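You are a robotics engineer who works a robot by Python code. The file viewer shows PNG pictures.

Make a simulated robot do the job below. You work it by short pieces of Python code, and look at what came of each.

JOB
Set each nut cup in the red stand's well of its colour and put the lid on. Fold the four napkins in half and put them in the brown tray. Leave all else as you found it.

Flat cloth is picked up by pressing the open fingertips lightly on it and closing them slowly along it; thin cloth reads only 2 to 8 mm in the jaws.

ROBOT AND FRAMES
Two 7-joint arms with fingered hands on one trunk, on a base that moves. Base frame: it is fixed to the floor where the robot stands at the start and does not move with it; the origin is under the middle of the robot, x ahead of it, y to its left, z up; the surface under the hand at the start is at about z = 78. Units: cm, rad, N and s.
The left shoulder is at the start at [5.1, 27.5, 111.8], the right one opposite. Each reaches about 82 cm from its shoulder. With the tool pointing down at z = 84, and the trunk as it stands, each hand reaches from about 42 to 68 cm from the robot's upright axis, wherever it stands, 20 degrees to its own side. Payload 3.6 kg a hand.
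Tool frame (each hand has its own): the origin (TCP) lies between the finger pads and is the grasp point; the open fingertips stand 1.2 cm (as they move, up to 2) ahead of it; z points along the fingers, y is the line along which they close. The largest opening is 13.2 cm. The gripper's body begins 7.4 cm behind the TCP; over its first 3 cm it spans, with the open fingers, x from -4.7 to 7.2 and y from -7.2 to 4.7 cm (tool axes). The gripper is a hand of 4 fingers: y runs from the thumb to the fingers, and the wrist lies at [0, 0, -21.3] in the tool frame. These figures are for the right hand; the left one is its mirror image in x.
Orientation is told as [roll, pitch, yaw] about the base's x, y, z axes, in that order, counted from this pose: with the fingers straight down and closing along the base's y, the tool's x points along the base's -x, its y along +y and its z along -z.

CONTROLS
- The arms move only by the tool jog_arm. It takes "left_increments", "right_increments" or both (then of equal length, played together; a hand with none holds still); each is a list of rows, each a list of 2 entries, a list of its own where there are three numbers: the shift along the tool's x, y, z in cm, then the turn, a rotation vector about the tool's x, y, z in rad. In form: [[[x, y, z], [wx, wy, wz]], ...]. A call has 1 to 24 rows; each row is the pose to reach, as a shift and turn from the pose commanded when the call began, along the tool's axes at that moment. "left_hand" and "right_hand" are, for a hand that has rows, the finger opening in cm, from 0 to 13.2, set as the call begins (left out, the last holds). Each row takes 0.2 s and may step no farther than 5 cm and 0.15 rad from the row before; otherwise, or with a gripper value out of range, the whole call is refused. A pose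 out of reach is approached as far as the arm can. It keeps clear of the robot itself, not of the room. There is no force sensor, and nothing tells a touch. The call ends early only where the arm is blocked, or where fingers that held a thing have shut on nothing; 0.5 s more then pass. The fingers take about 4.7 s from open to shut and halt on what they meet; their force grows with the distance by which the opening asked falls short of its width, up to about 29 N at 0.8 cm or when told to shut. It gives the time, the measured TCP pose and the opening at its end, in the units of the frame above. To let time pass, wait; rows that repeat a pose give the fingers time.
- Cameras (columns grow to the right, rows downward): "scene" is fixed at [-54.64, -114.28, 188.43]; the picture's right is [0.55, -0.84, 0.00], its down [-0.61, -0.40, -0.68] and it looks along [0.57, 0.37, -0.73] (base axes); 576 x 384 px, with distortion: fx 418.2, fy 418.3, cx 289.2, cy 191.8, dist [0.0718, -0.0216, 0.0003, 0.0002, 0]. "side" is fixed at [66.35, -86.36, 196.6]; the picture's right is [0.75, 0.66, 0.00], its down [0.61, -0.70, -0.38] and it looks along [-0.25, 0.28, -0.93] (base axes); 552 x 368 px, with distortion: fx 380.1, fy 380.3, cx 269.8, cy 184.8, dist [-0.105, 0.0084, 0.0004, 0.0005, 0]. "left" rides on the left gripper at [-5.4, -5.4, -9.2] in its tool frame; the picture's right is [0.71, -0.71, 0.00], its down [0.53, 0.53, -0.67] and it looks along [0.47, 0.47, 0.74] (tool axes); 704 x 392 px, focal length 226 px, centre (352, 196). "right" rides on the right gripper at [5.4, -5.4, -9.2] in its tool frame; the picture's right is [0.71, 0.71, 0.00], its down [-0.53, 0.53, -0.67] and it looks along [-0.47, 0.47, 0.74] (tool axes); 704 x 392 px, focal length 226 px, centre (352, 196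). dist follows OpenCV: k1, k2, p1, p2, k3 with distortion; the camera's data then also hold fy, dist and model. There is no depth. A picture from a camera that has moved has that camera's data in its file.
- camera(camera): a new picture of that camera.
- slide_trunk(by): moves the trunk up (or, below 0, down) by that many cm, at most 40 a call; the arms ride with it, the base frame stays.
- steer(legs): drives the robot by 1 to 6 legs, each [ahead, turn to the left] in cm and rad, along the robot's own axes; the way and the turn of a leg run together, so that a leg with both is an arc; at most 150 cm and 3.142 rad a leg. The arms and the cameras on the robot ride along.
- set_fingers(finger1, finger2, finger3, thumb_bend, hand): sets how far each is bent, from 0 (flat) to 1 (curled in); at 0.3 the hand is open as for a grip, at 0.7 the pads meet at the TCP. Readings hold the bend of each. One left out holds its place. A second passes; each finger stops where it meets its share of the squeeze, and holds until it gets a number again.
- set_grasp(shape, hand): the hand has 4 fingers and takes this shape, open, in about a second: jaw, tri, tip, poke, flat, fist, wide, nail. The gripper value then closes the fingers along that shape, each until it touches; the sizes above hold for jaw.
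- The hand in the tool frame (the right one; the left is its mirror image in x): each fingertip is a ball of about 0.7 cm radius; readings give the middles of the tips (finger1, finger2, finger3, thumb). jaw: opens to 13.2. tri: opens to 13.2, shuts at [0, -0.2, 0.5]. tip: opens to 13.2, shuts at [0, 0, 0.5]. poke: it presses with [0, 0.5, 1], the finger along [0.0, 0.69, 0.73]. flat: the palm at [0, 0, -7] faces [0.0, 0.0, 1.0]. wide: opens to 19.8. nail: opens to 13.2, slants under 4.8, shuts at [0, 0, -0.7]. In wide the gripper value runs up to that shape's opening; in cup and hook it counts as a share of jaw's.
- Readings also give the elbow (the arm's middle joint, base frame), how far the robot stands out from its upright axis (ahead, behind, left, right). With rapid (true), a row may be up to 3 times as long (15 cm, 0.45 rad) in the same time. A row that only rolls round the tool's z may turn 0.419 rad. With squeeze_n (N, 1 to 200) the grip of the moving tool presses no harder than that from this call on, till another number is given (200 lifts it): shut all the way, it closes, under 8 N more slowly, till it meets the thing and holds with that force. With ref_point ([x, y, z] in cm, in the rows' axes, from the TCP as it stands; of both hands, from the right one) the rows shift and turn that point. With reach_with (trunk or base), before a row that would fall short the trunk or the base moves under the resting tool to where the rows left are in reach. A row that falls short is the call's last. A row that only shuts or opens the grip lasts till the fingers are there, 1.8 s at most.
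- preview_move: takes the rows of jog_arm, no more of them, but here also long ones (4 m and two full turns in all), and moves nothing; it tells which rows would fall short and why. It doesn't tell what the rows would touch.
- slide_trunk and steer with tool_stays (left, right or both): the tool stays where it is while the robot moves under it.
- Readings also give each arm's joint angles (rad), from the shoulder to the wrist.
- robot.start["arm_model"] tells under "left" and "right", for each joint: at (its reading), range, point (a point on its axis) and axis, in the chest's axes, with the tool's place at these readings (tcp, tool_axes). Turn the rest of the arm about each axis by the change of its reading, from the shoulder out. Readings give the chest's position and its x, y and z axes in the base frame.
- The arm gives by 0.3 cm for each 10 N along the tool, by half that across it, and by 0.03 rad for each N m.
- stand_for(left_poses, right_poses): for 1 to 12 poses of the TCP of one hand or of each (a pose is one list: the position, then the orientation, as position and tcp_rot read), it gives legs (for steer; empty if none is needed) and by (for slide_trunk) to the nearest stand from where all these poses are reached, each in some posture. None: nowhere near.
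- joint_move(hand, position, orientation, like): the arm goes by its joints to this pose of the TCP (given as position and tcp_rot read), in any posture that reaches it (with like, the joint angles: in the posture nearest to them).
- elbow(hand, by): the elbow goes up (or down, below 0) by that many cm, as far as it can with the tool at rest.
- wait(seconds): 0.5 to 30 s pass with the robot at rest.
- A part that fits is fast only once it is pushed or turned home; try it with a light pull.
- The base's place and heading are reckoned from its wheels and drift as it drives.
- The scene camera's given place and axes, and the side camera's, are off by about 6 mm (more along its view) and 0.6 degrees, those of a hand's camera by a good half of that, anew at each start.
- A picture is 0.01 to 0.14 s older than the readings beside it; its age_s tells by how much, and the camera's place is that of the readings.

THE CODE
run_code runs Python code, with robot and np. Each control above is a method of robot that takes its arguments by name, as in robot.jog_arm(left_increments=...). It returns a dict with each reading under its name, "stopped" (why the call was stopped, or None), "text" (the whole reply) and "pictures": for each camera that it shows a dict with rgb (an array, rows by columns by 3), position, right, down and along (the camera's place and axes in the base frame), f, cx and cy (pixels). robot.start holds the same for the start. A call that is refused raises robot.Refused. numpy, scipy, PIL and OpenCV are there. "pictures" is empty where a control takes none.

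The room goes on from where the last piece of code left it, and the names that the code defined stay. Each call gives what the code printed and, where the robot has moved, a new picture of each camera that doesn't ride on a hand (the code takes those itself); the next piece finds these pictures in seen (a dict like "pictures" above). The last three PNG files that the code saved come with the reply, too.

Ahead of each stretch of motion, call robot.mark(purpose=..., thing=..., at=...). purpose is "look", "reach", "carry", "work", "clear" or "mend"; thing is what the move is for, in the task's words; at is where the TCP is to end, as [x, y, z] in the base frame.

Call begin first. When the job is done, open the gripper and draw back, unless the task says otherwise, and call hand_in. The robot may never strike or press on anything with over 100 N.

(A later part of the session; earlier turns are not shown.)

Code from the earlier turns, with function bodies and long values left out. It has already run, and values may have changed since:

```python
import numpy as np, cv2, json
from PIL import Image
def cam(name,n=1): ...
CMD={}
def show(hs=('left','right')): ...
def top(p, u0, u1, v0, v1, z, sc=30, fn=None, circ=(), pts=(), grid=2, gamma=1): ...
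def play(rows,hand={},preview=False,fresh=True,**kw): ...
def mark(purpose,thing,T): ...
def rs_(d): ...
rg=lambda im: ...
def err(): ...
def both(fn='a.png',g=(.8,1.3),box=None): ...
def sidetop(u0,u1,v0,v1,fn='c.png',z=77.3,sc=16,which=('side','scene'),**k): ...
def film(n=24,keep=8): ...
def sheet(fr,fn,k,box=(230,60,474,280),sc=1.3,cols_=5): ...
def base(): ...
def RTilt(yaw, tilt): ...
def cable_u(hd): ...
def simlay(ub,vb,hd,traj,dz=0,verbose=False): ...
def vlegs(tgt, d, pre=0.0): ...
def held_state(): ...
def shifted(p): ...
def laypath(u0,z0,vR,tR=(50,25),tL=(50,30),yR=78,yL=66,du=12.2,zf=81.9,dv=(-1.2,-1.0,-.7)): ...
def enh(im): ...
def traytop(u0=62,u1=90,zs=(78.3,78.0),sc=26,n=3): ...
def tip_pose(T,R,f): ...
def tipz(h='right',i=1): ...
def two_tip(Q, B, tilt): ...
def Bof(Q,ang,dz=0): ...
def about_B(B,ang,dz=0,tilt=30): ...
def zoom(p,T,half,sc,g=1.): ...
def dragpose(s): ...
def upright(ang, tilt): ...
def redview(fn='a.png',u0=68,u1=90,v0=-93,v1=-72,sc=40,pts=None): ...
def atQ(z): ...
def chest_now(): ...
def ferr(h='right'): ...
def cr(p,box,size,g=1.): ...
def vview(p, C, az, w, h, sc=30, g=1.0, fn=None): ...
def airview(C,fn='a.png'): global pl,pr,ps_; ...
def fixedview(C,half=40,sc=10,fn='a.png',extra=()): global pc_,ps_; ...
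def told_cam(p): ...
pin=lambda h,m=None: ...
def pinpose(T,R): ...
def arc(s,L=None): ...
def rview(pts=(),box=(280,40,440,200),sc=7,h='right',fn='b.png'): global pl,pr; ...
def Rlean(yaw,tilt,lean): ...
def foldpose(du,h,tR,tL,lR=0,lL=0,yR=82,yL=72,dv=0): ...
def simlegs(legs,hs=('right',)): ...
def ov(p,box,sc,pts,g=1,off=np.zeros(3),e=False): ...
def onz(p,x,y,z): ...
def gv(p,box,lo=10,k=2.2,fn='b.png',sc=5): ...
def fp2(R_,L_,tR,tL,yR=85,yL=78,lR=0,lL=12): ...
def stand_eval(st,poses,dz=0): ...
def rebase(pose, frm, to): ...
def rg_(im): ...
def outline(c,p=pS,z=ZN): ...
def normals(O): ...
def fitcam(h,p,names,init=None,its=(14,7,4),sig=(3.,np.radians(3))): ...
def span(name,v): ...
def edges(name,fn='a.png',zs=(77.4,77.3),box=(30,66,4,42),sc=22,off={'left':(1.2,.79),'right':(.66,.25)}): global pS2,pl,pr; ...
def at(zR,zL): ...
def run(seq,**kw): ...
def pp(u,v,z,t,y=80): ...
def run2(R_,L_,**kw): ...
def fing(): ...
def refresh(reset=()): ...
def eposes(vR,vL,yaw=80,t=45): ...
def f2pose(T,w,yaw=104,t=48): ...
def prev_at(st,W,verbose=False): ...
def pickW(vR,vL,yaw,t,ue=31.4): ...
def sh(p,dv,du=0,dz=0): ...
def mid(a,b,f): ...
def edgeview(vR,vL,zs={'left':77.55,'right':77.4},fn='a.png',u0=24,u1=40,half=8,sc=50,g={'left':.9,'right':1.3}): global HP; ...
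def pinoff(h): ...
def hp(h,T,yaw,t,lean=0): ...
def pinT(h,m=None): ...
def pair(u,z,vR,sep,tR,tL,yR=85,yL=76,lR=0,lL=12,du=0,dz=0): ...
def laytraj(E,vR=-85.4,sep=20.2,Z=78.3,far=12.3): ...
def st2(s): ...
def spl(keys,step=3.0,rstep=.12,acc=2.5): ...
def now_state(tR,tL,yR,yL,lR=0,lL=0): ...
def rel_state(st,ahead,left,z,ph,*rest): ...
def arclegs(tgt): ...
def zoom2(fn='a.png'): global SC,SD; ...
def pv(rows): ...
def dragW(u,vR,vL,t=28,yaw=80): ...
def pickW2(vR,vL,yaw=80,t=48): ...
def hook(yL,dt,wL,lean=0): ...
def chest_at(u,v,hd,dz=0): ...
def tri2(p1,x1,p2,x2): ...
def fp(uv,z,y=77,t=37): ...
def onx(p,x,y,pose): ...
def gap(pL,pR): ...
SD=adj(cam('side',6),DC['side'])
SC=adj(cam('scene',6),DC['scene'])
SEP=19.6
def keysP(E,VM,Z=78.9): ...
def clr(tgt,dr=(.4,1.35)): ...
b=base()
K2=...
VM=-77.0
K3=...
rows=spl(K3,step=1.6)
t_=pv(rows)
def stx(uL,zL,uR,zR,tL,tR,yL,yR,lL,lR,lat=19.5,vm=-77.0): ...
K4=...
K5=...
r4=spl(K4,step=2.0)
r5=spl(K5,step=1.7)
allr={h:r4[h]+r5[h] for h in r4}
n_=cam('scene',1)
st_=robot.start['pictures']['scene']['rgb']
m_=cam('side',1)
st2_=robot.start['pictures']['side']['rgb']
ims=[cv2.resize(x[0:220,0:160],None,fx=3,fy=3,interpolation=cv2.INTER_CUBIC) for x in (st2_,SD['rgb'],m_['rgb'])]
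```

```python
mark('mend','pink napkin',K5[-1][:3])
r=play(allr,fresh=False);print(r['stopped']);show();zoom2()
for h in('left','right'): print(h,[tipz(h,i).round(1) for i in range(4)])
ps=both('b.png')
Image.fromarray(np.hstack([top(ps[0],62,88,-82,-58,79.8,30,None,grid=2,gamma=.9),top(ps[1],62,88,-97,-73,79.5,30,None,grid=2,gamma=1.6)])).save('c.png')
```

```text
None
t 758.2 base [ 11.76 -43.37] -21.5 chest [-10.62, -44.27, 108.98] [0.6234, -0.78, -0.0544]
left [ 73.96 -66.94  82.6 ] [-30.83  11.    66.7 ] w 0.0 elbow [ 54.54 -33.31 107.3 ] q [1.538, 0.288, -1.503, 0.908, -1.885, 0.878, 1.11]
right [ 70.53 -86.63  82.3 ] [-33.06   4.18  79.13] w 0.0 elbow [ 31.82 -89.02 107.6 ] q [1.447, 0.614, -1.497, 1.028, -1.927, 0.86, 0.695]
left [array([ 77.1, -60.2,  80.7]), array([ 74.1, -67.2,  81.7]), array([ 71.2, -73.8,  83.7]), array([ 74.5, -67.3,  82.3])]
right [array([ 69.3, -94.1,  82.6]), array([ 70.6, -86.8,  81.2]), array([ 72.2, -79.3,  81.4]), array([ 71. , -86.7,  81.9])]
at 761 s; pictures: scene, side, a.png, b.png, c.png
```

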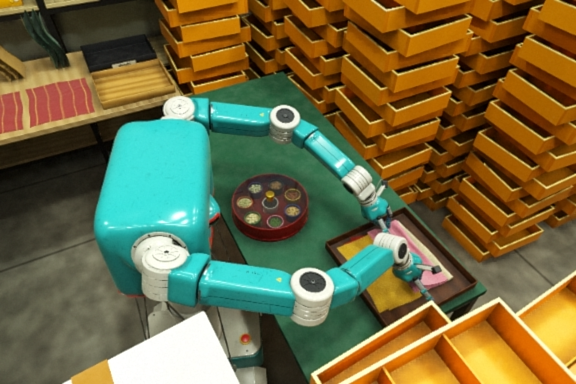

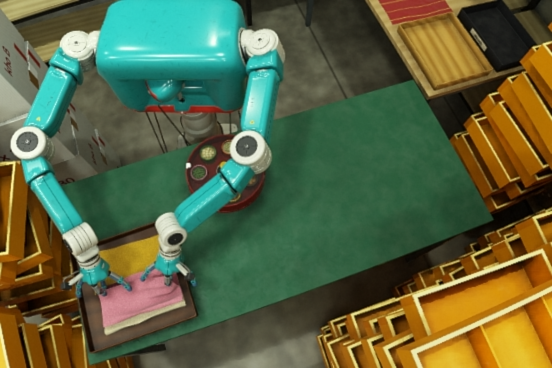

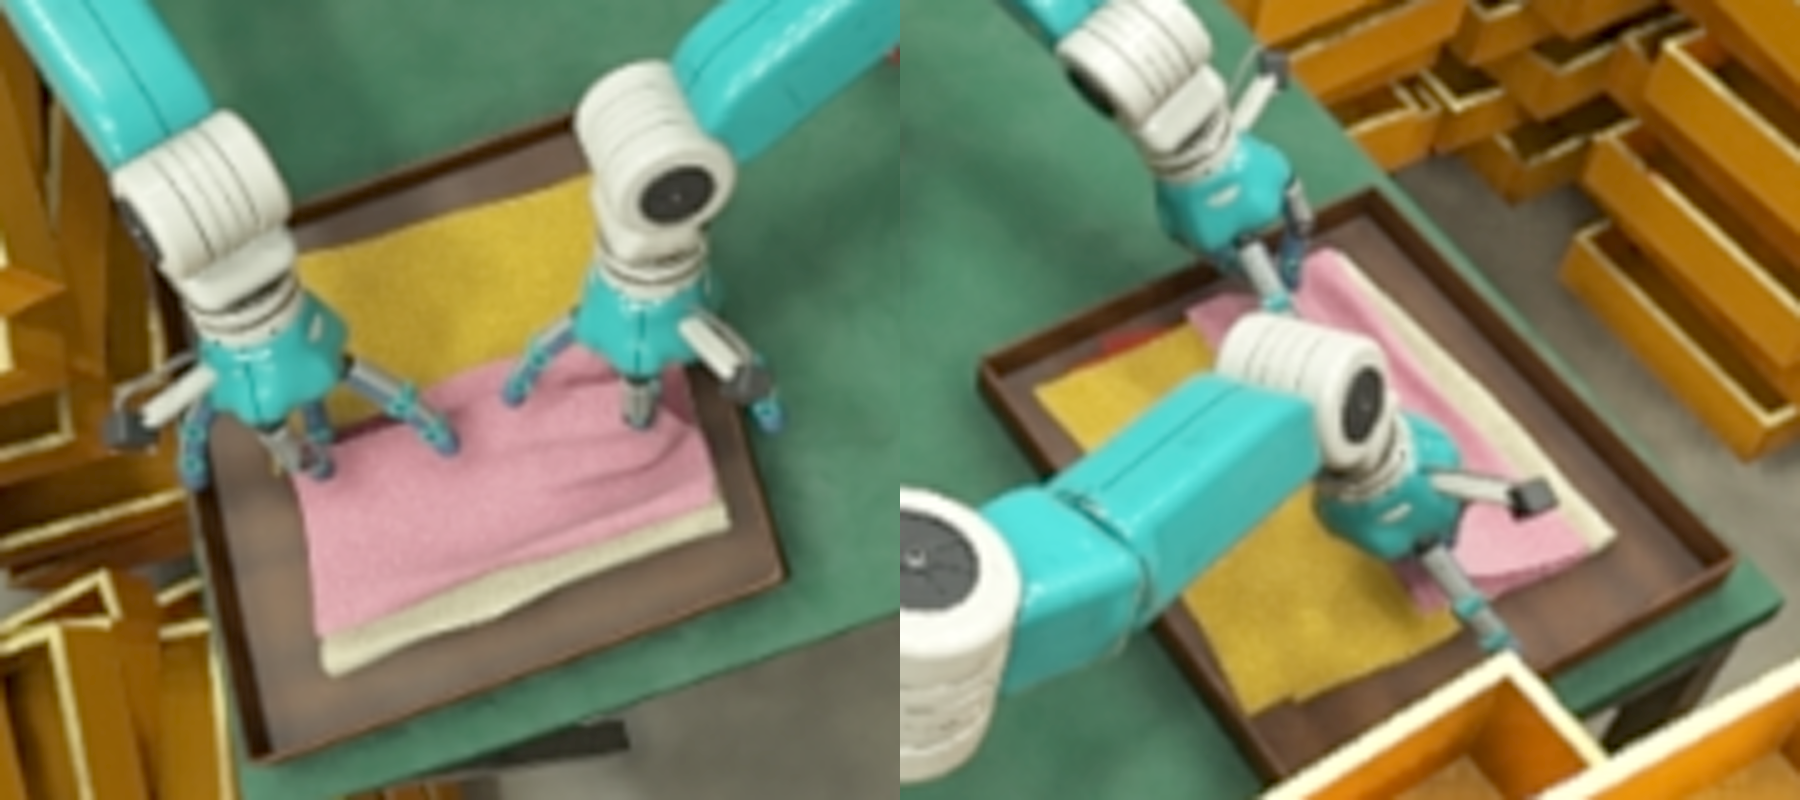

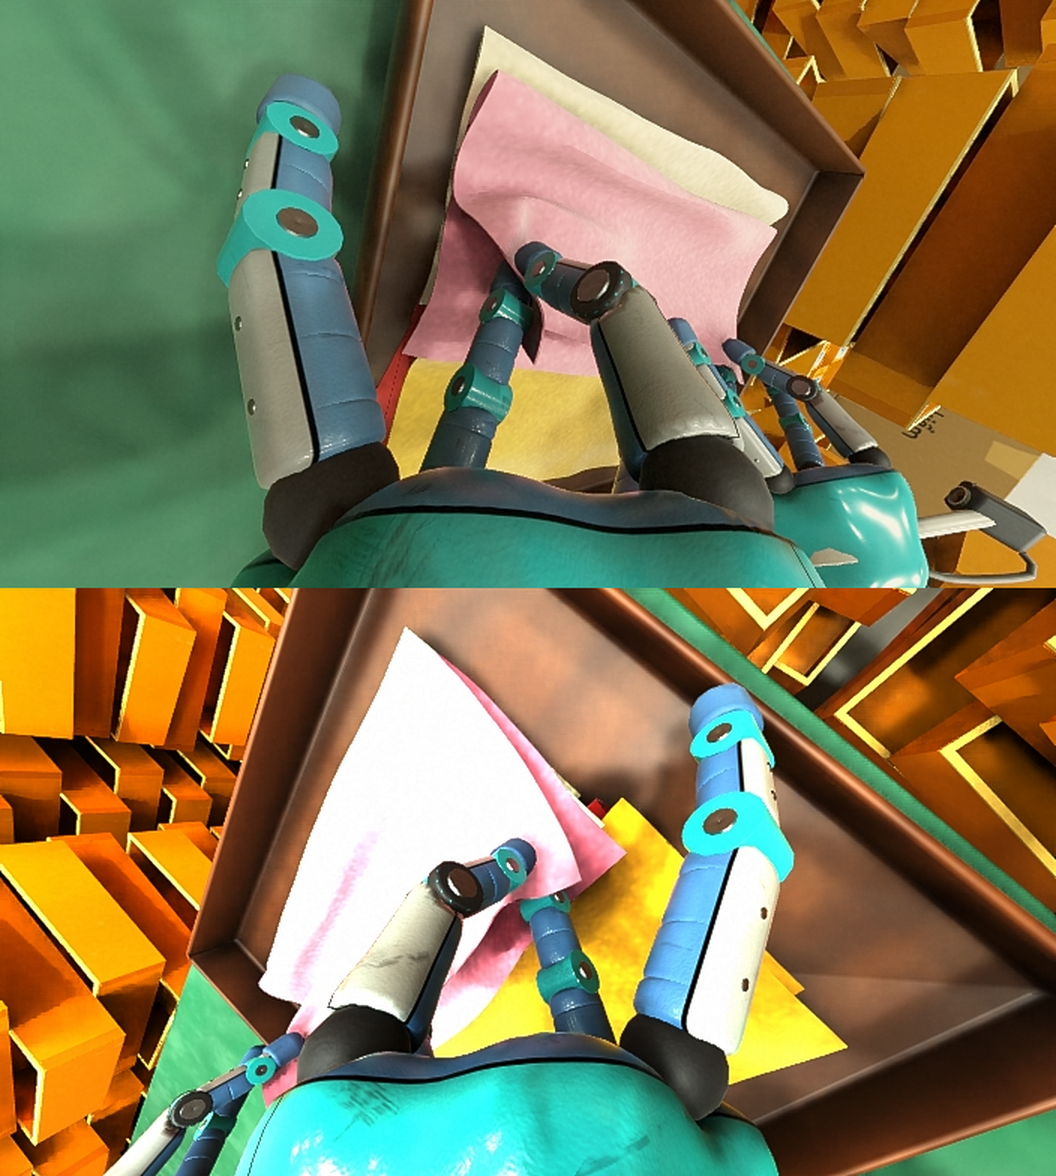

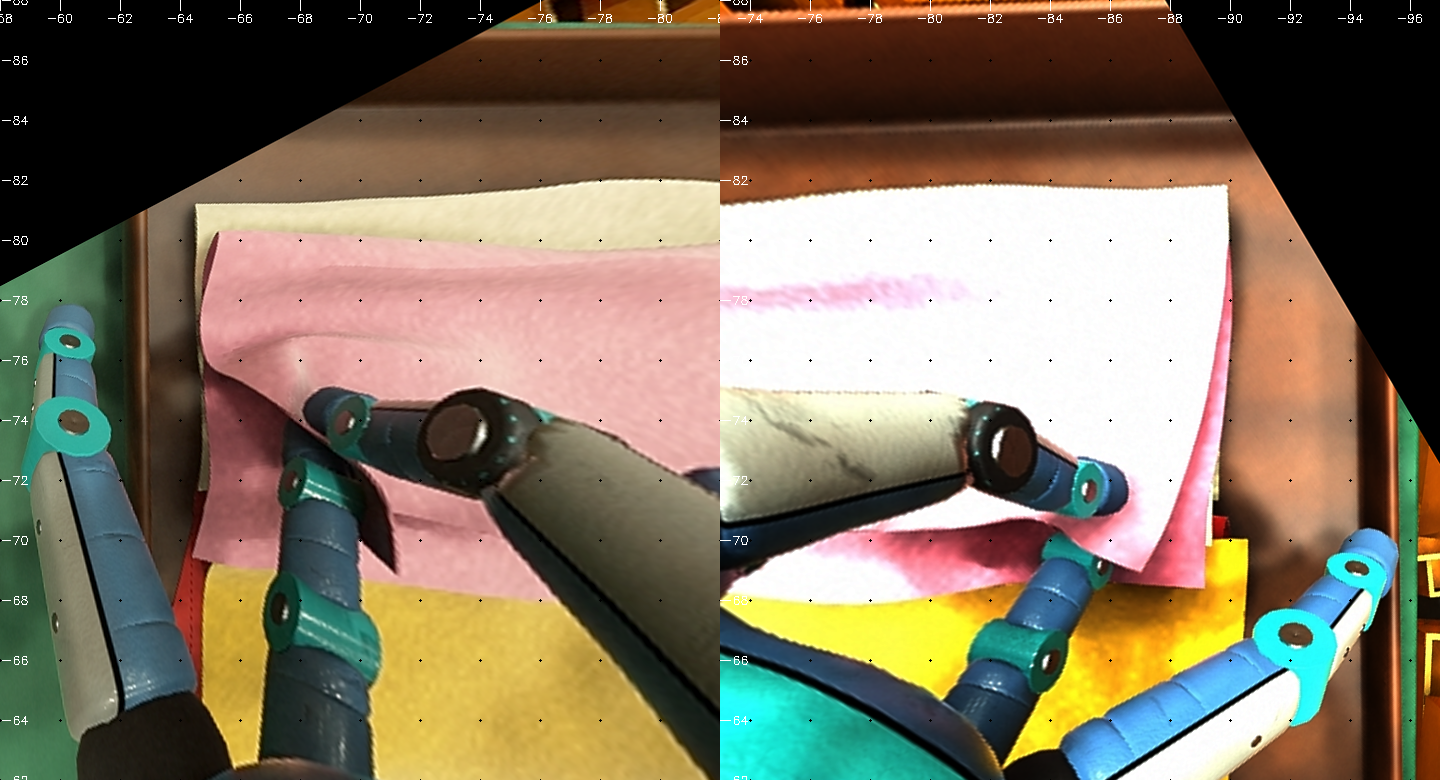

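```python
mark('clear','pink napkin',[68.5,-76.8,83.7])
seq={'left':[(0,0),(.1,.1),(.15,.2),(-.15,.3),(-.9,.35),(-1.8,.4),(-2.8,.45),(-3.7,.6),(-4.4,.8),(-4.8,1.1)],'right':[(0,0),(.1,.1),(.15,.25),(0,.35),(-.4,.45),(-.9,.5),(-1.5,.6),(-2.0,.8),(-2.4,1.1),(-2.6,1.4)]}
rows={h:[sh(CMD[h],0,du,dz) for du,dz in seq[h]] for h in seq}
r=play(rows,hand={'left':2.6,'right':2.6},fresh=False); print(r['stopped']); show(); zoom2()
for h in('left','right'): print(h,[tipz(h,i).round(1) for i in range(4)])
ps=both('b.png')
Image.fromarray(np.hstack([top(ps[0],58,84,-82,-58,79.8,30,None,grid=2,gamma=.9),top(ps[1],58,84,-97,-73,79.5,30,None,grid=2,gamma=1.6)])).save('c.png')
```

```text
None
t 764.3 base [ 11.76 -43.37] -21.5 chest [-10.62, -44.26, 108.98] [0.6234, -0.78, -0.0544]
left [ 69.25 -66.9   83.78] [-30.71  10.94  66.64] w 2.75 elbow [ 55.39 -31.79 109.  ] q [1.573, 0.358, -1.529, 1.176, -1.984, 0.948, 1.349]
right [ 67.99 -86.64  83.79] [-33.12   4.13  79.08] w 2.52 elbow [ 29.94 -91.59 109.09] q [1.459, 0.724, -1.503, 1.225, -1.974, 0.901, 0.799]
left [array([ 72.6, -57.9,  82.8]), array([ 67.7, -66.6,  82.4]), array([ 65.3, -75.1,  86.3]), array([ 71.1, -67.5,  84.3])]
right [array([ 65.6, -95.8,  85.4]), array([ 66.6, -86.5,  82.3]), array([ 69.3, -77.1,  83.9]), array([ 69.9, -87. ,  84.3])]
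at 764 s; pictures: scene, side, a.png, b.png, c.png
```

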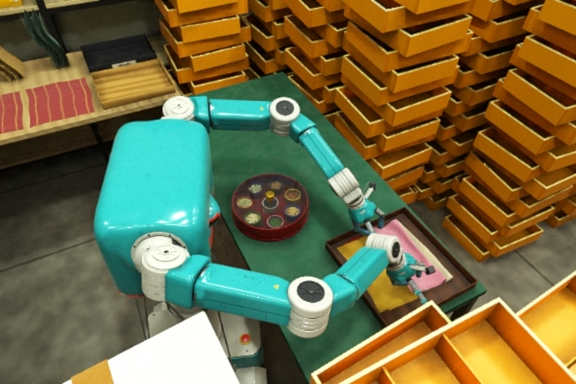

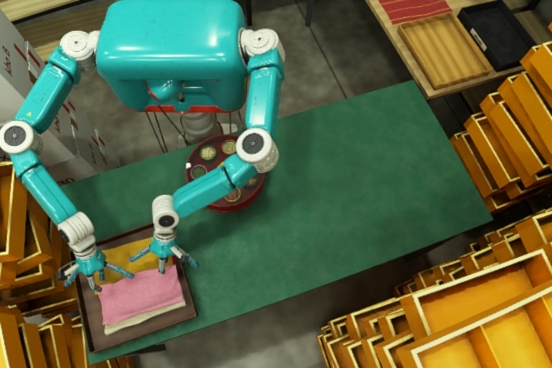

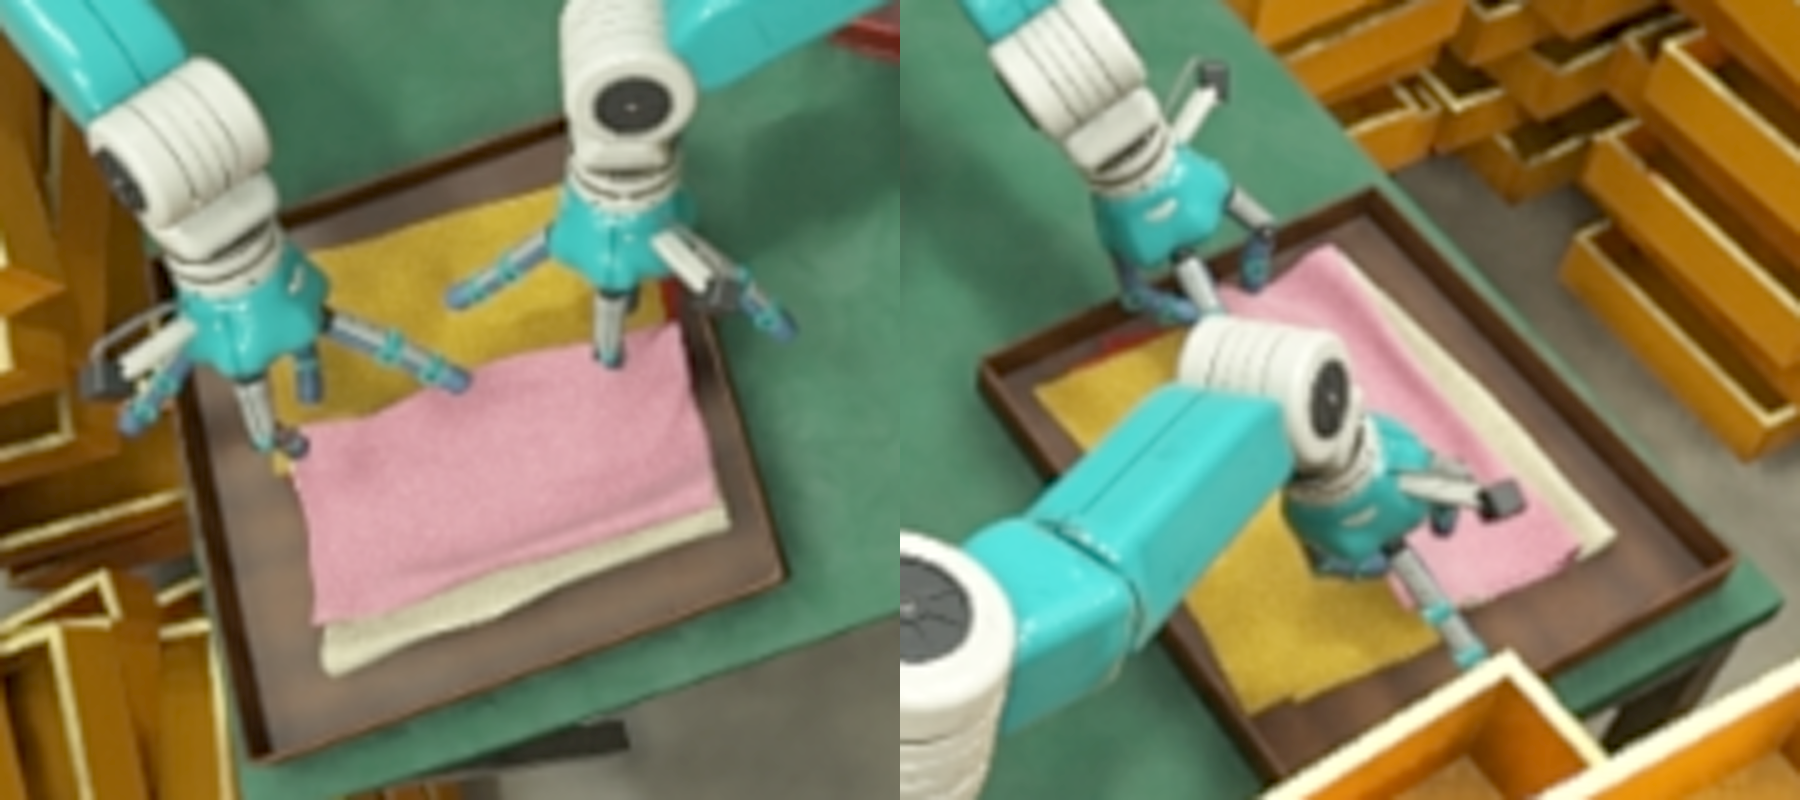

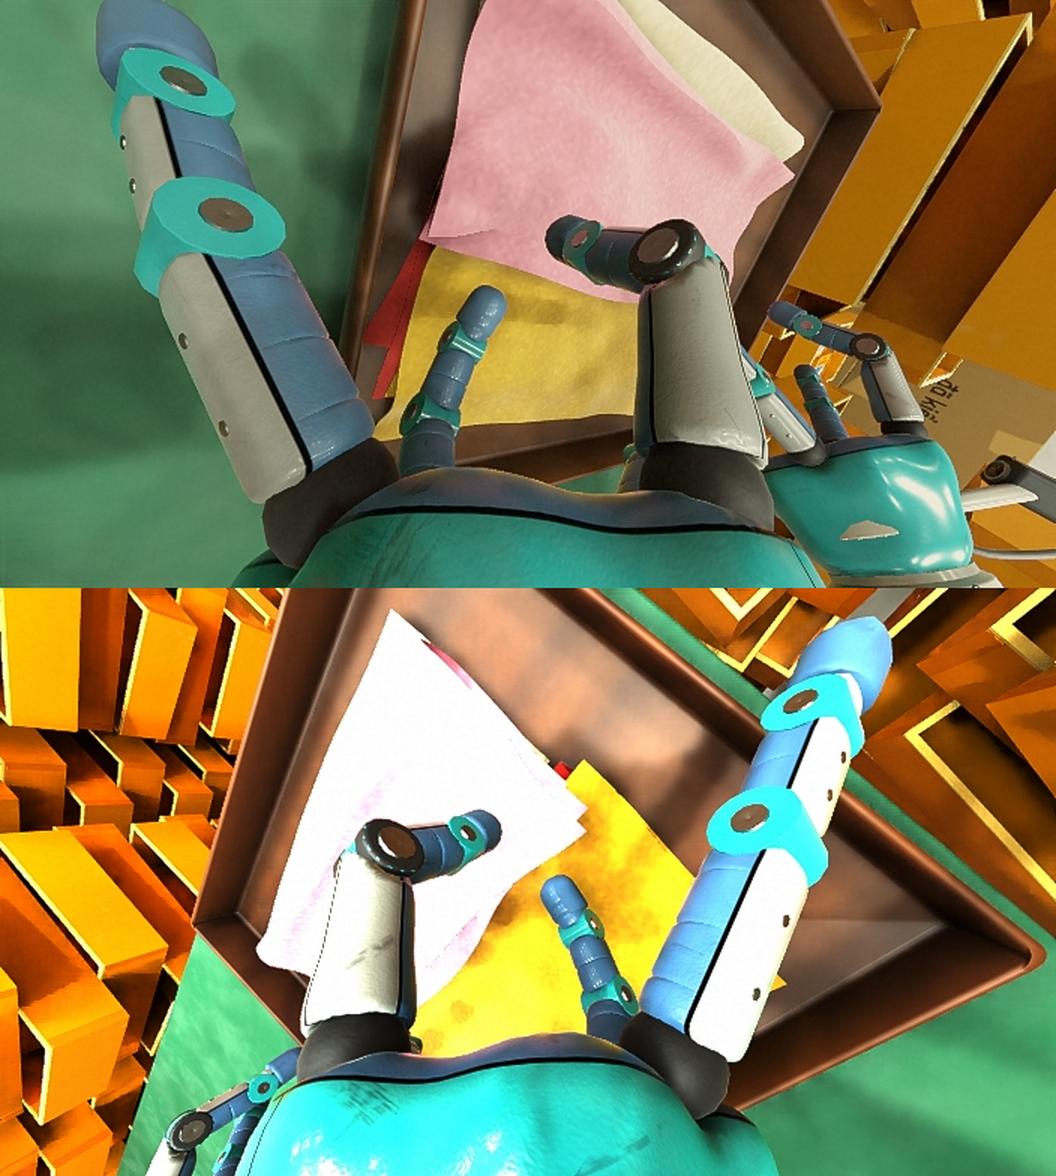

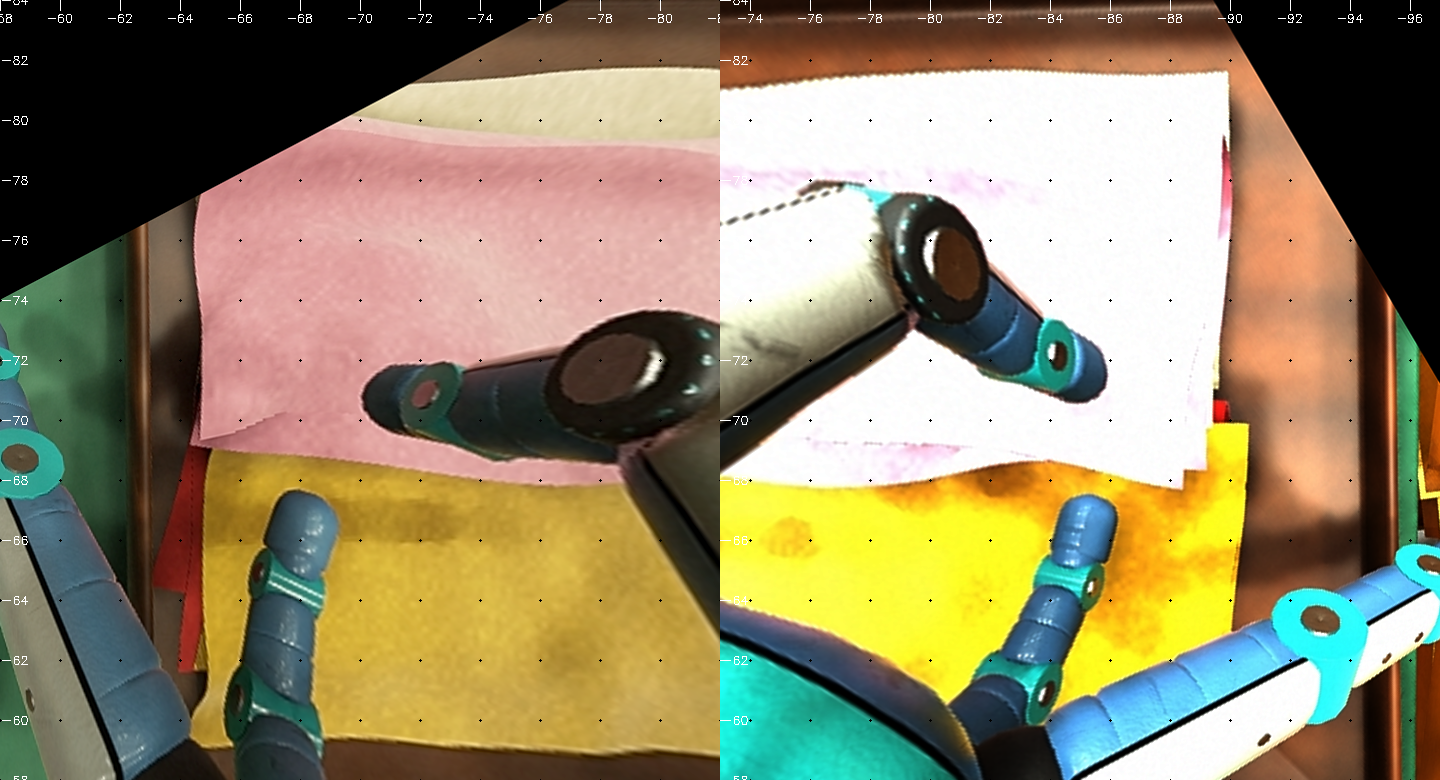

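```python
b=base();s0=now_state(33,30,82,73,-5,13);print(np.round(s0,1))
s1=list(s0);s1[2]+=5;s1[1]+=.5;s1[4]+=.5
sT=rel_state(b,52,9,104,0,27,24,26,82,80,0,0,0);print(np.round(sT,1))
rows=spl([s0,s1,sT],step=3.5);print(len(rows['left']),pv(rows))
print([gap(a,b_) for a,b_ in zip(rows['left'],rows['right'])])
print(simlay(*b,{h:rows[h][::2]+[rows[h][-1]] for h in rows},verbose=False))
```

```text
[ 69.  -77.   83.1  -3.8  19.5  33.   30.   85.8  76.8  -5.   13.   -0. ]
[ 63.4 -54.  104.  -21.5  27.   24.   26.   82.   80.    0.    0.    0. ]
13 every row is in reach
[4.2, 4.4, 4.7, 5.1, 5.5, 5.9, 6.3, 6.7, 7.1, 7.6, 8.2, 8.6, 8.8]
{'right': (np.float64(0.0), array([1.23, 1.28, 1.35, 1.42, 1.49, 1.53, 1.55, 1.55]), np.float64(-92.0)), 'left': (np.float64(0.0), array([1.19, 1.29, 1.44, 1.59, 1.73, 1.85, 1.91, 1.91]), np.float64(-31.6))}
at 764 s; pictures: scene, side
```

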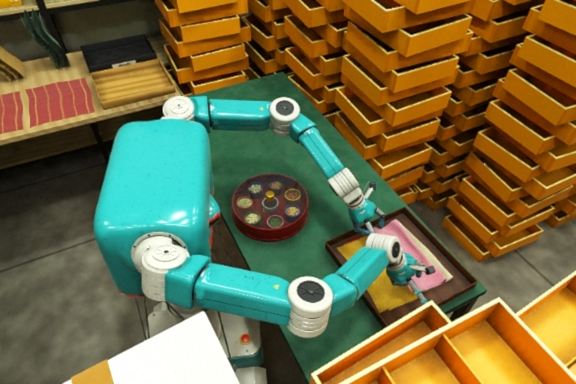

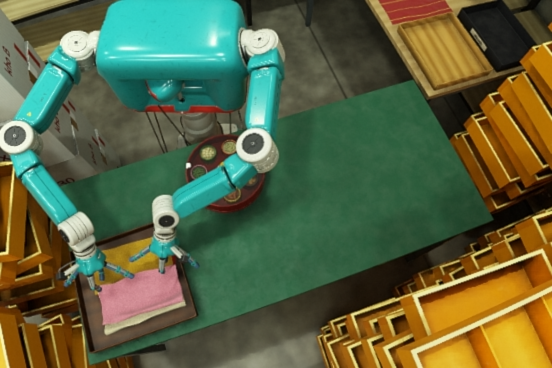

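```python
mark('clear','pink napkin',sT[:3])
r=play(rows,hand={'left':10,'right':10},fresh=False); print(r['stopped']); show(); zoom2()
ps=both('b.png')
Image.fromarray(np.hstack([top(SD,52,94,-97,-56,79.3,20,None,grid=2,gamma=.8),top(SC,28,70,-60,-19,83,20,None,grid=2,gamma=.8)])).save('c.png')
```

```text
None
t 767.3 base [ 11.76 -43.37] -21.5 chest [-10.64, -44.25, 108.95] [0.6234, -0.78, -0.0543]
left [ 67.93 -41.19 104.76] [-25.78  -0.11  58.68] w 9.79 elbow [ 53.76  -8.14 122.21] q [1.805, 1.218, -1.365, 1.909, -1.555, 1.325, 0.942]
right [ 58.25 -66.51 104.71] [-24.01  -0.11  60.46] w 9.83 elbow [ 32.13 -84.58 123.01] q [1.932, 0.625, -1.358, 1.567, -1.613, 1.545, 1.492]
at 767 s; pictures: scene, side, a.png, b.png, c.png
```

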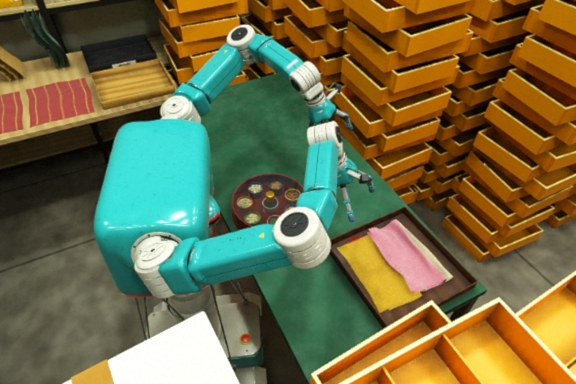

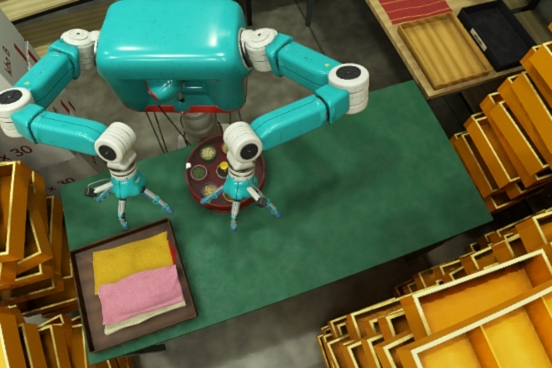

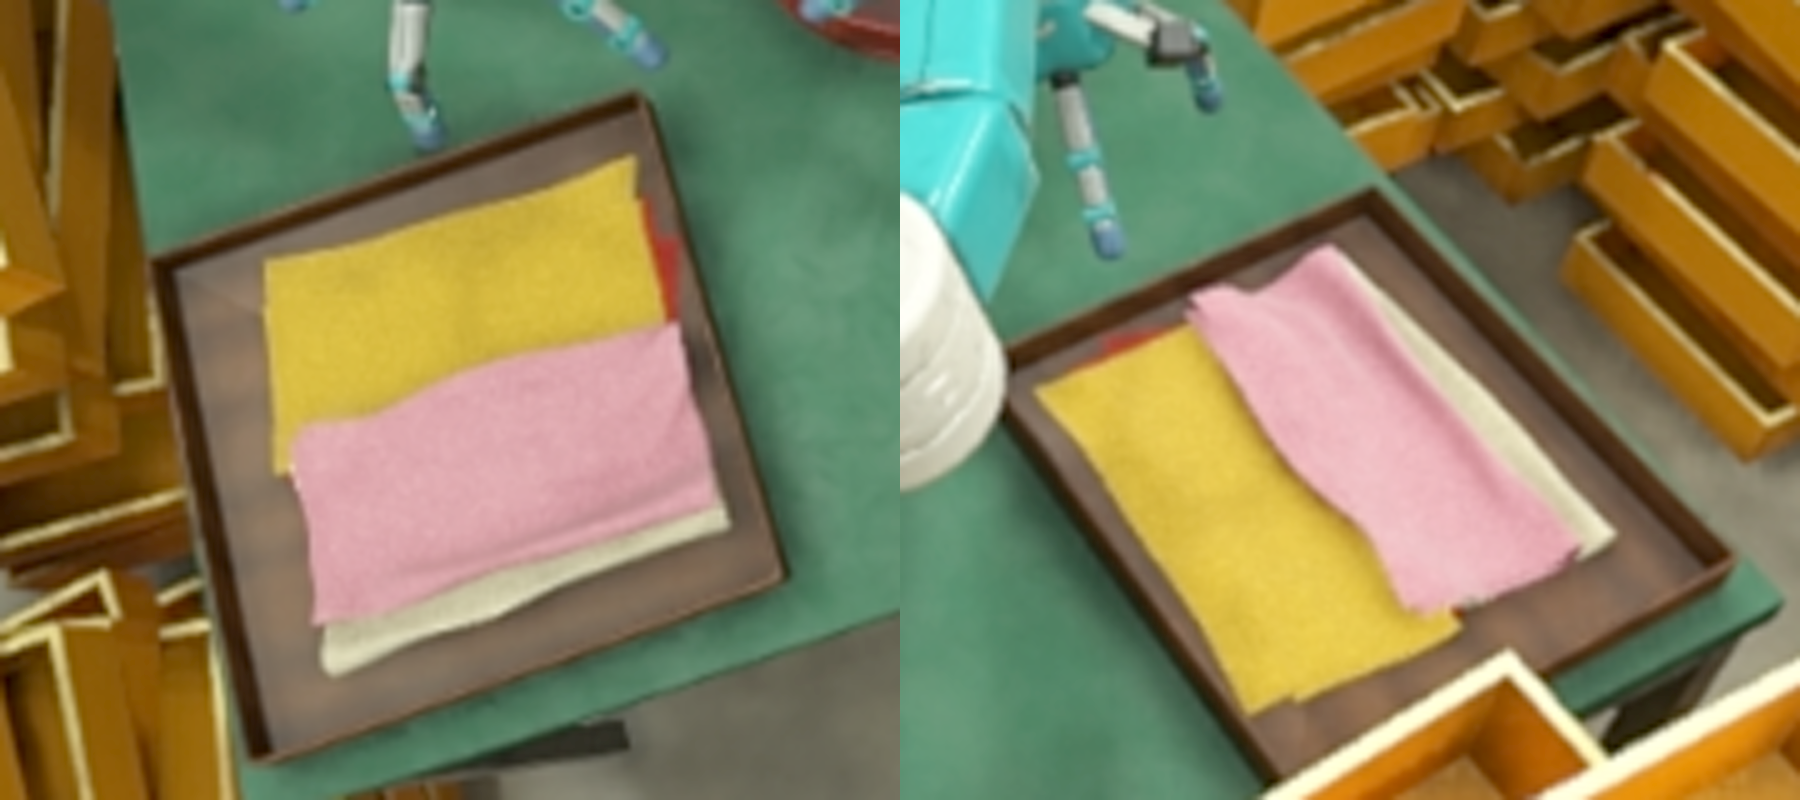

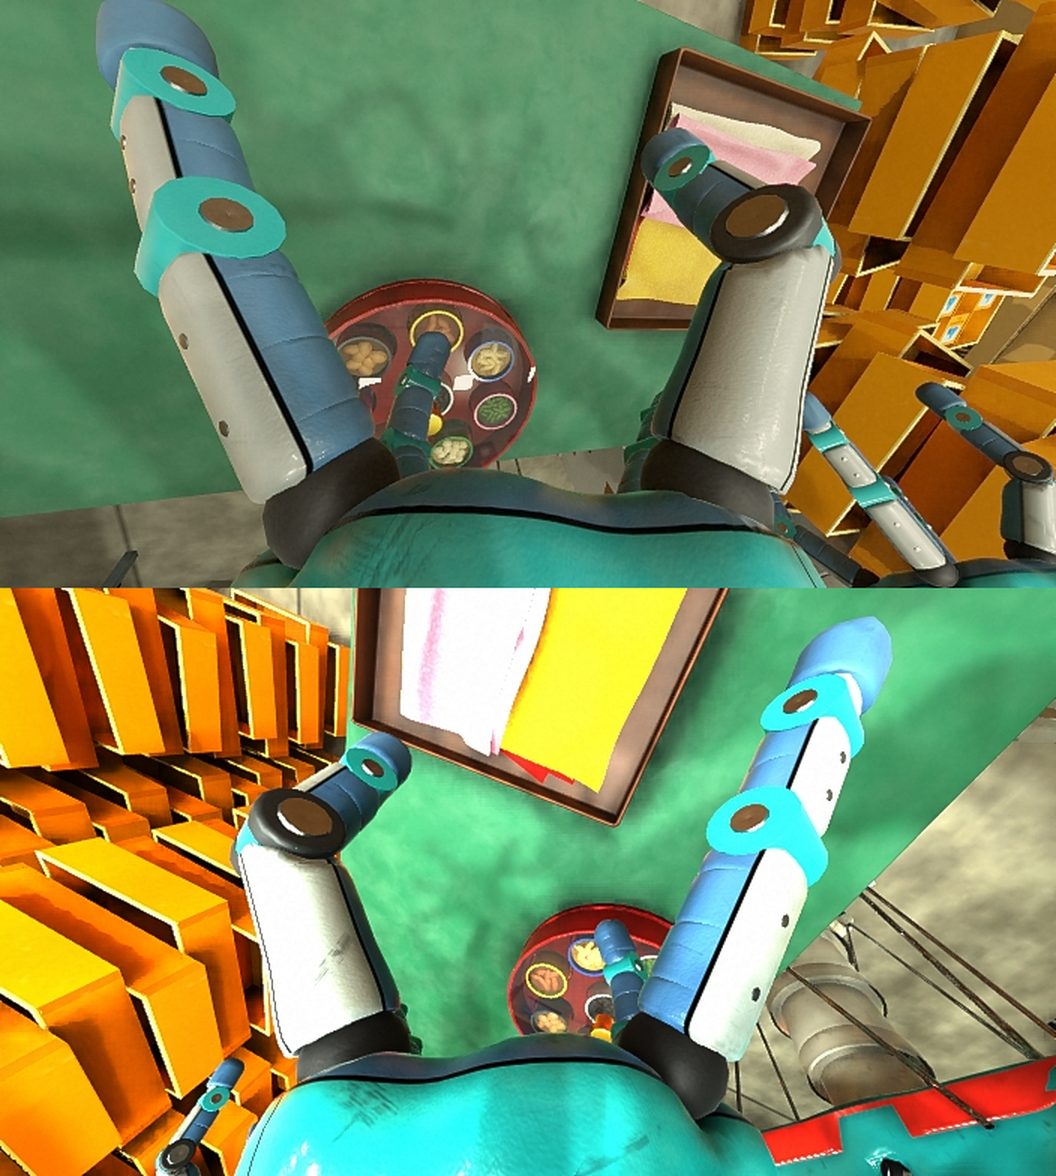

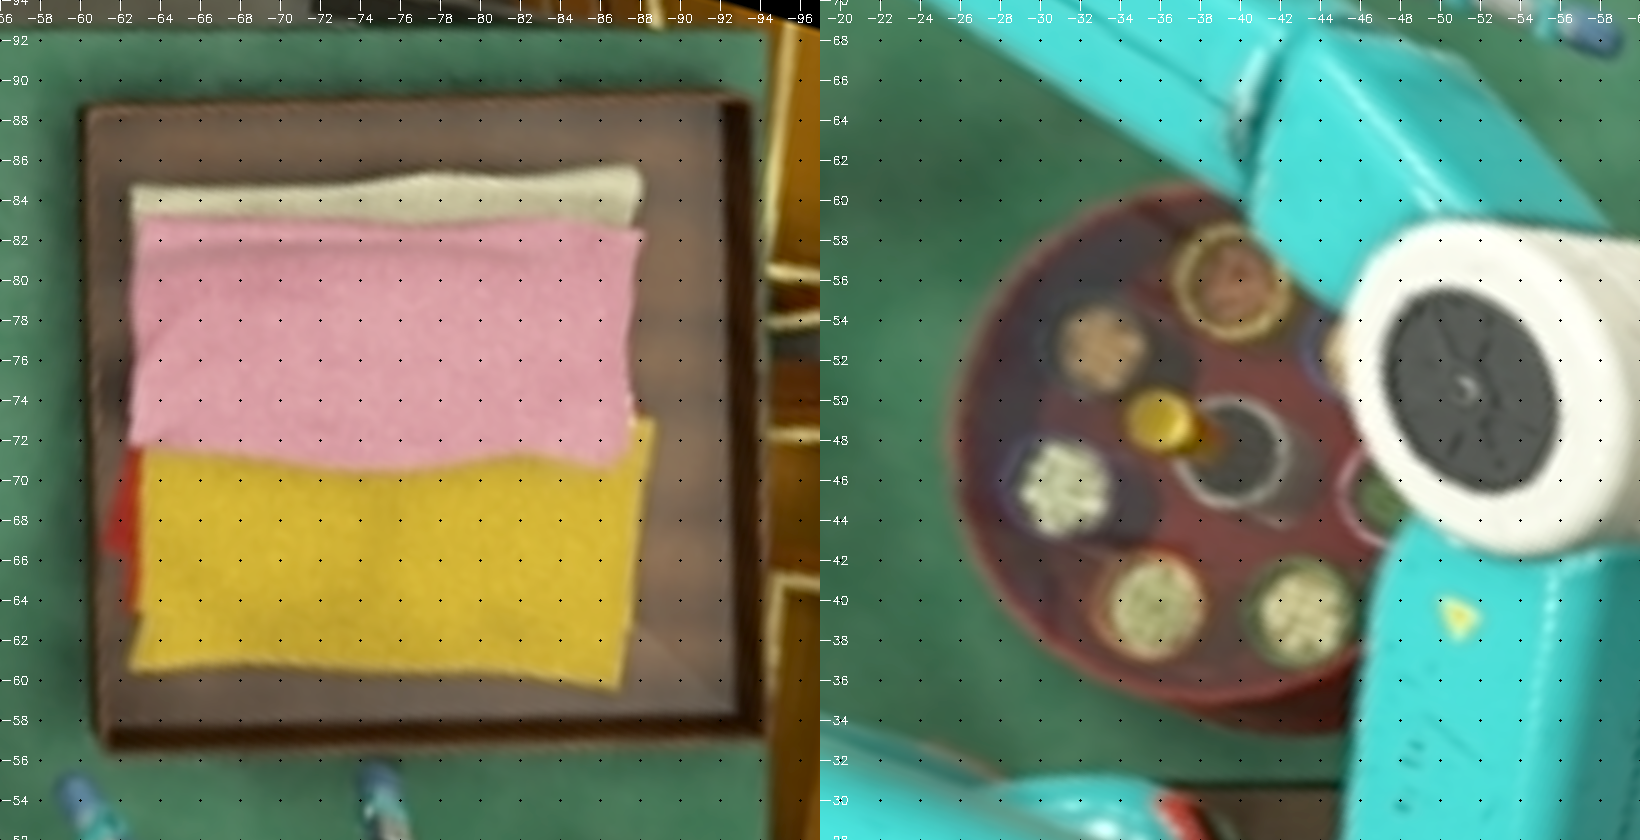

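Request:
hand_in()

```text
Handed in.
```

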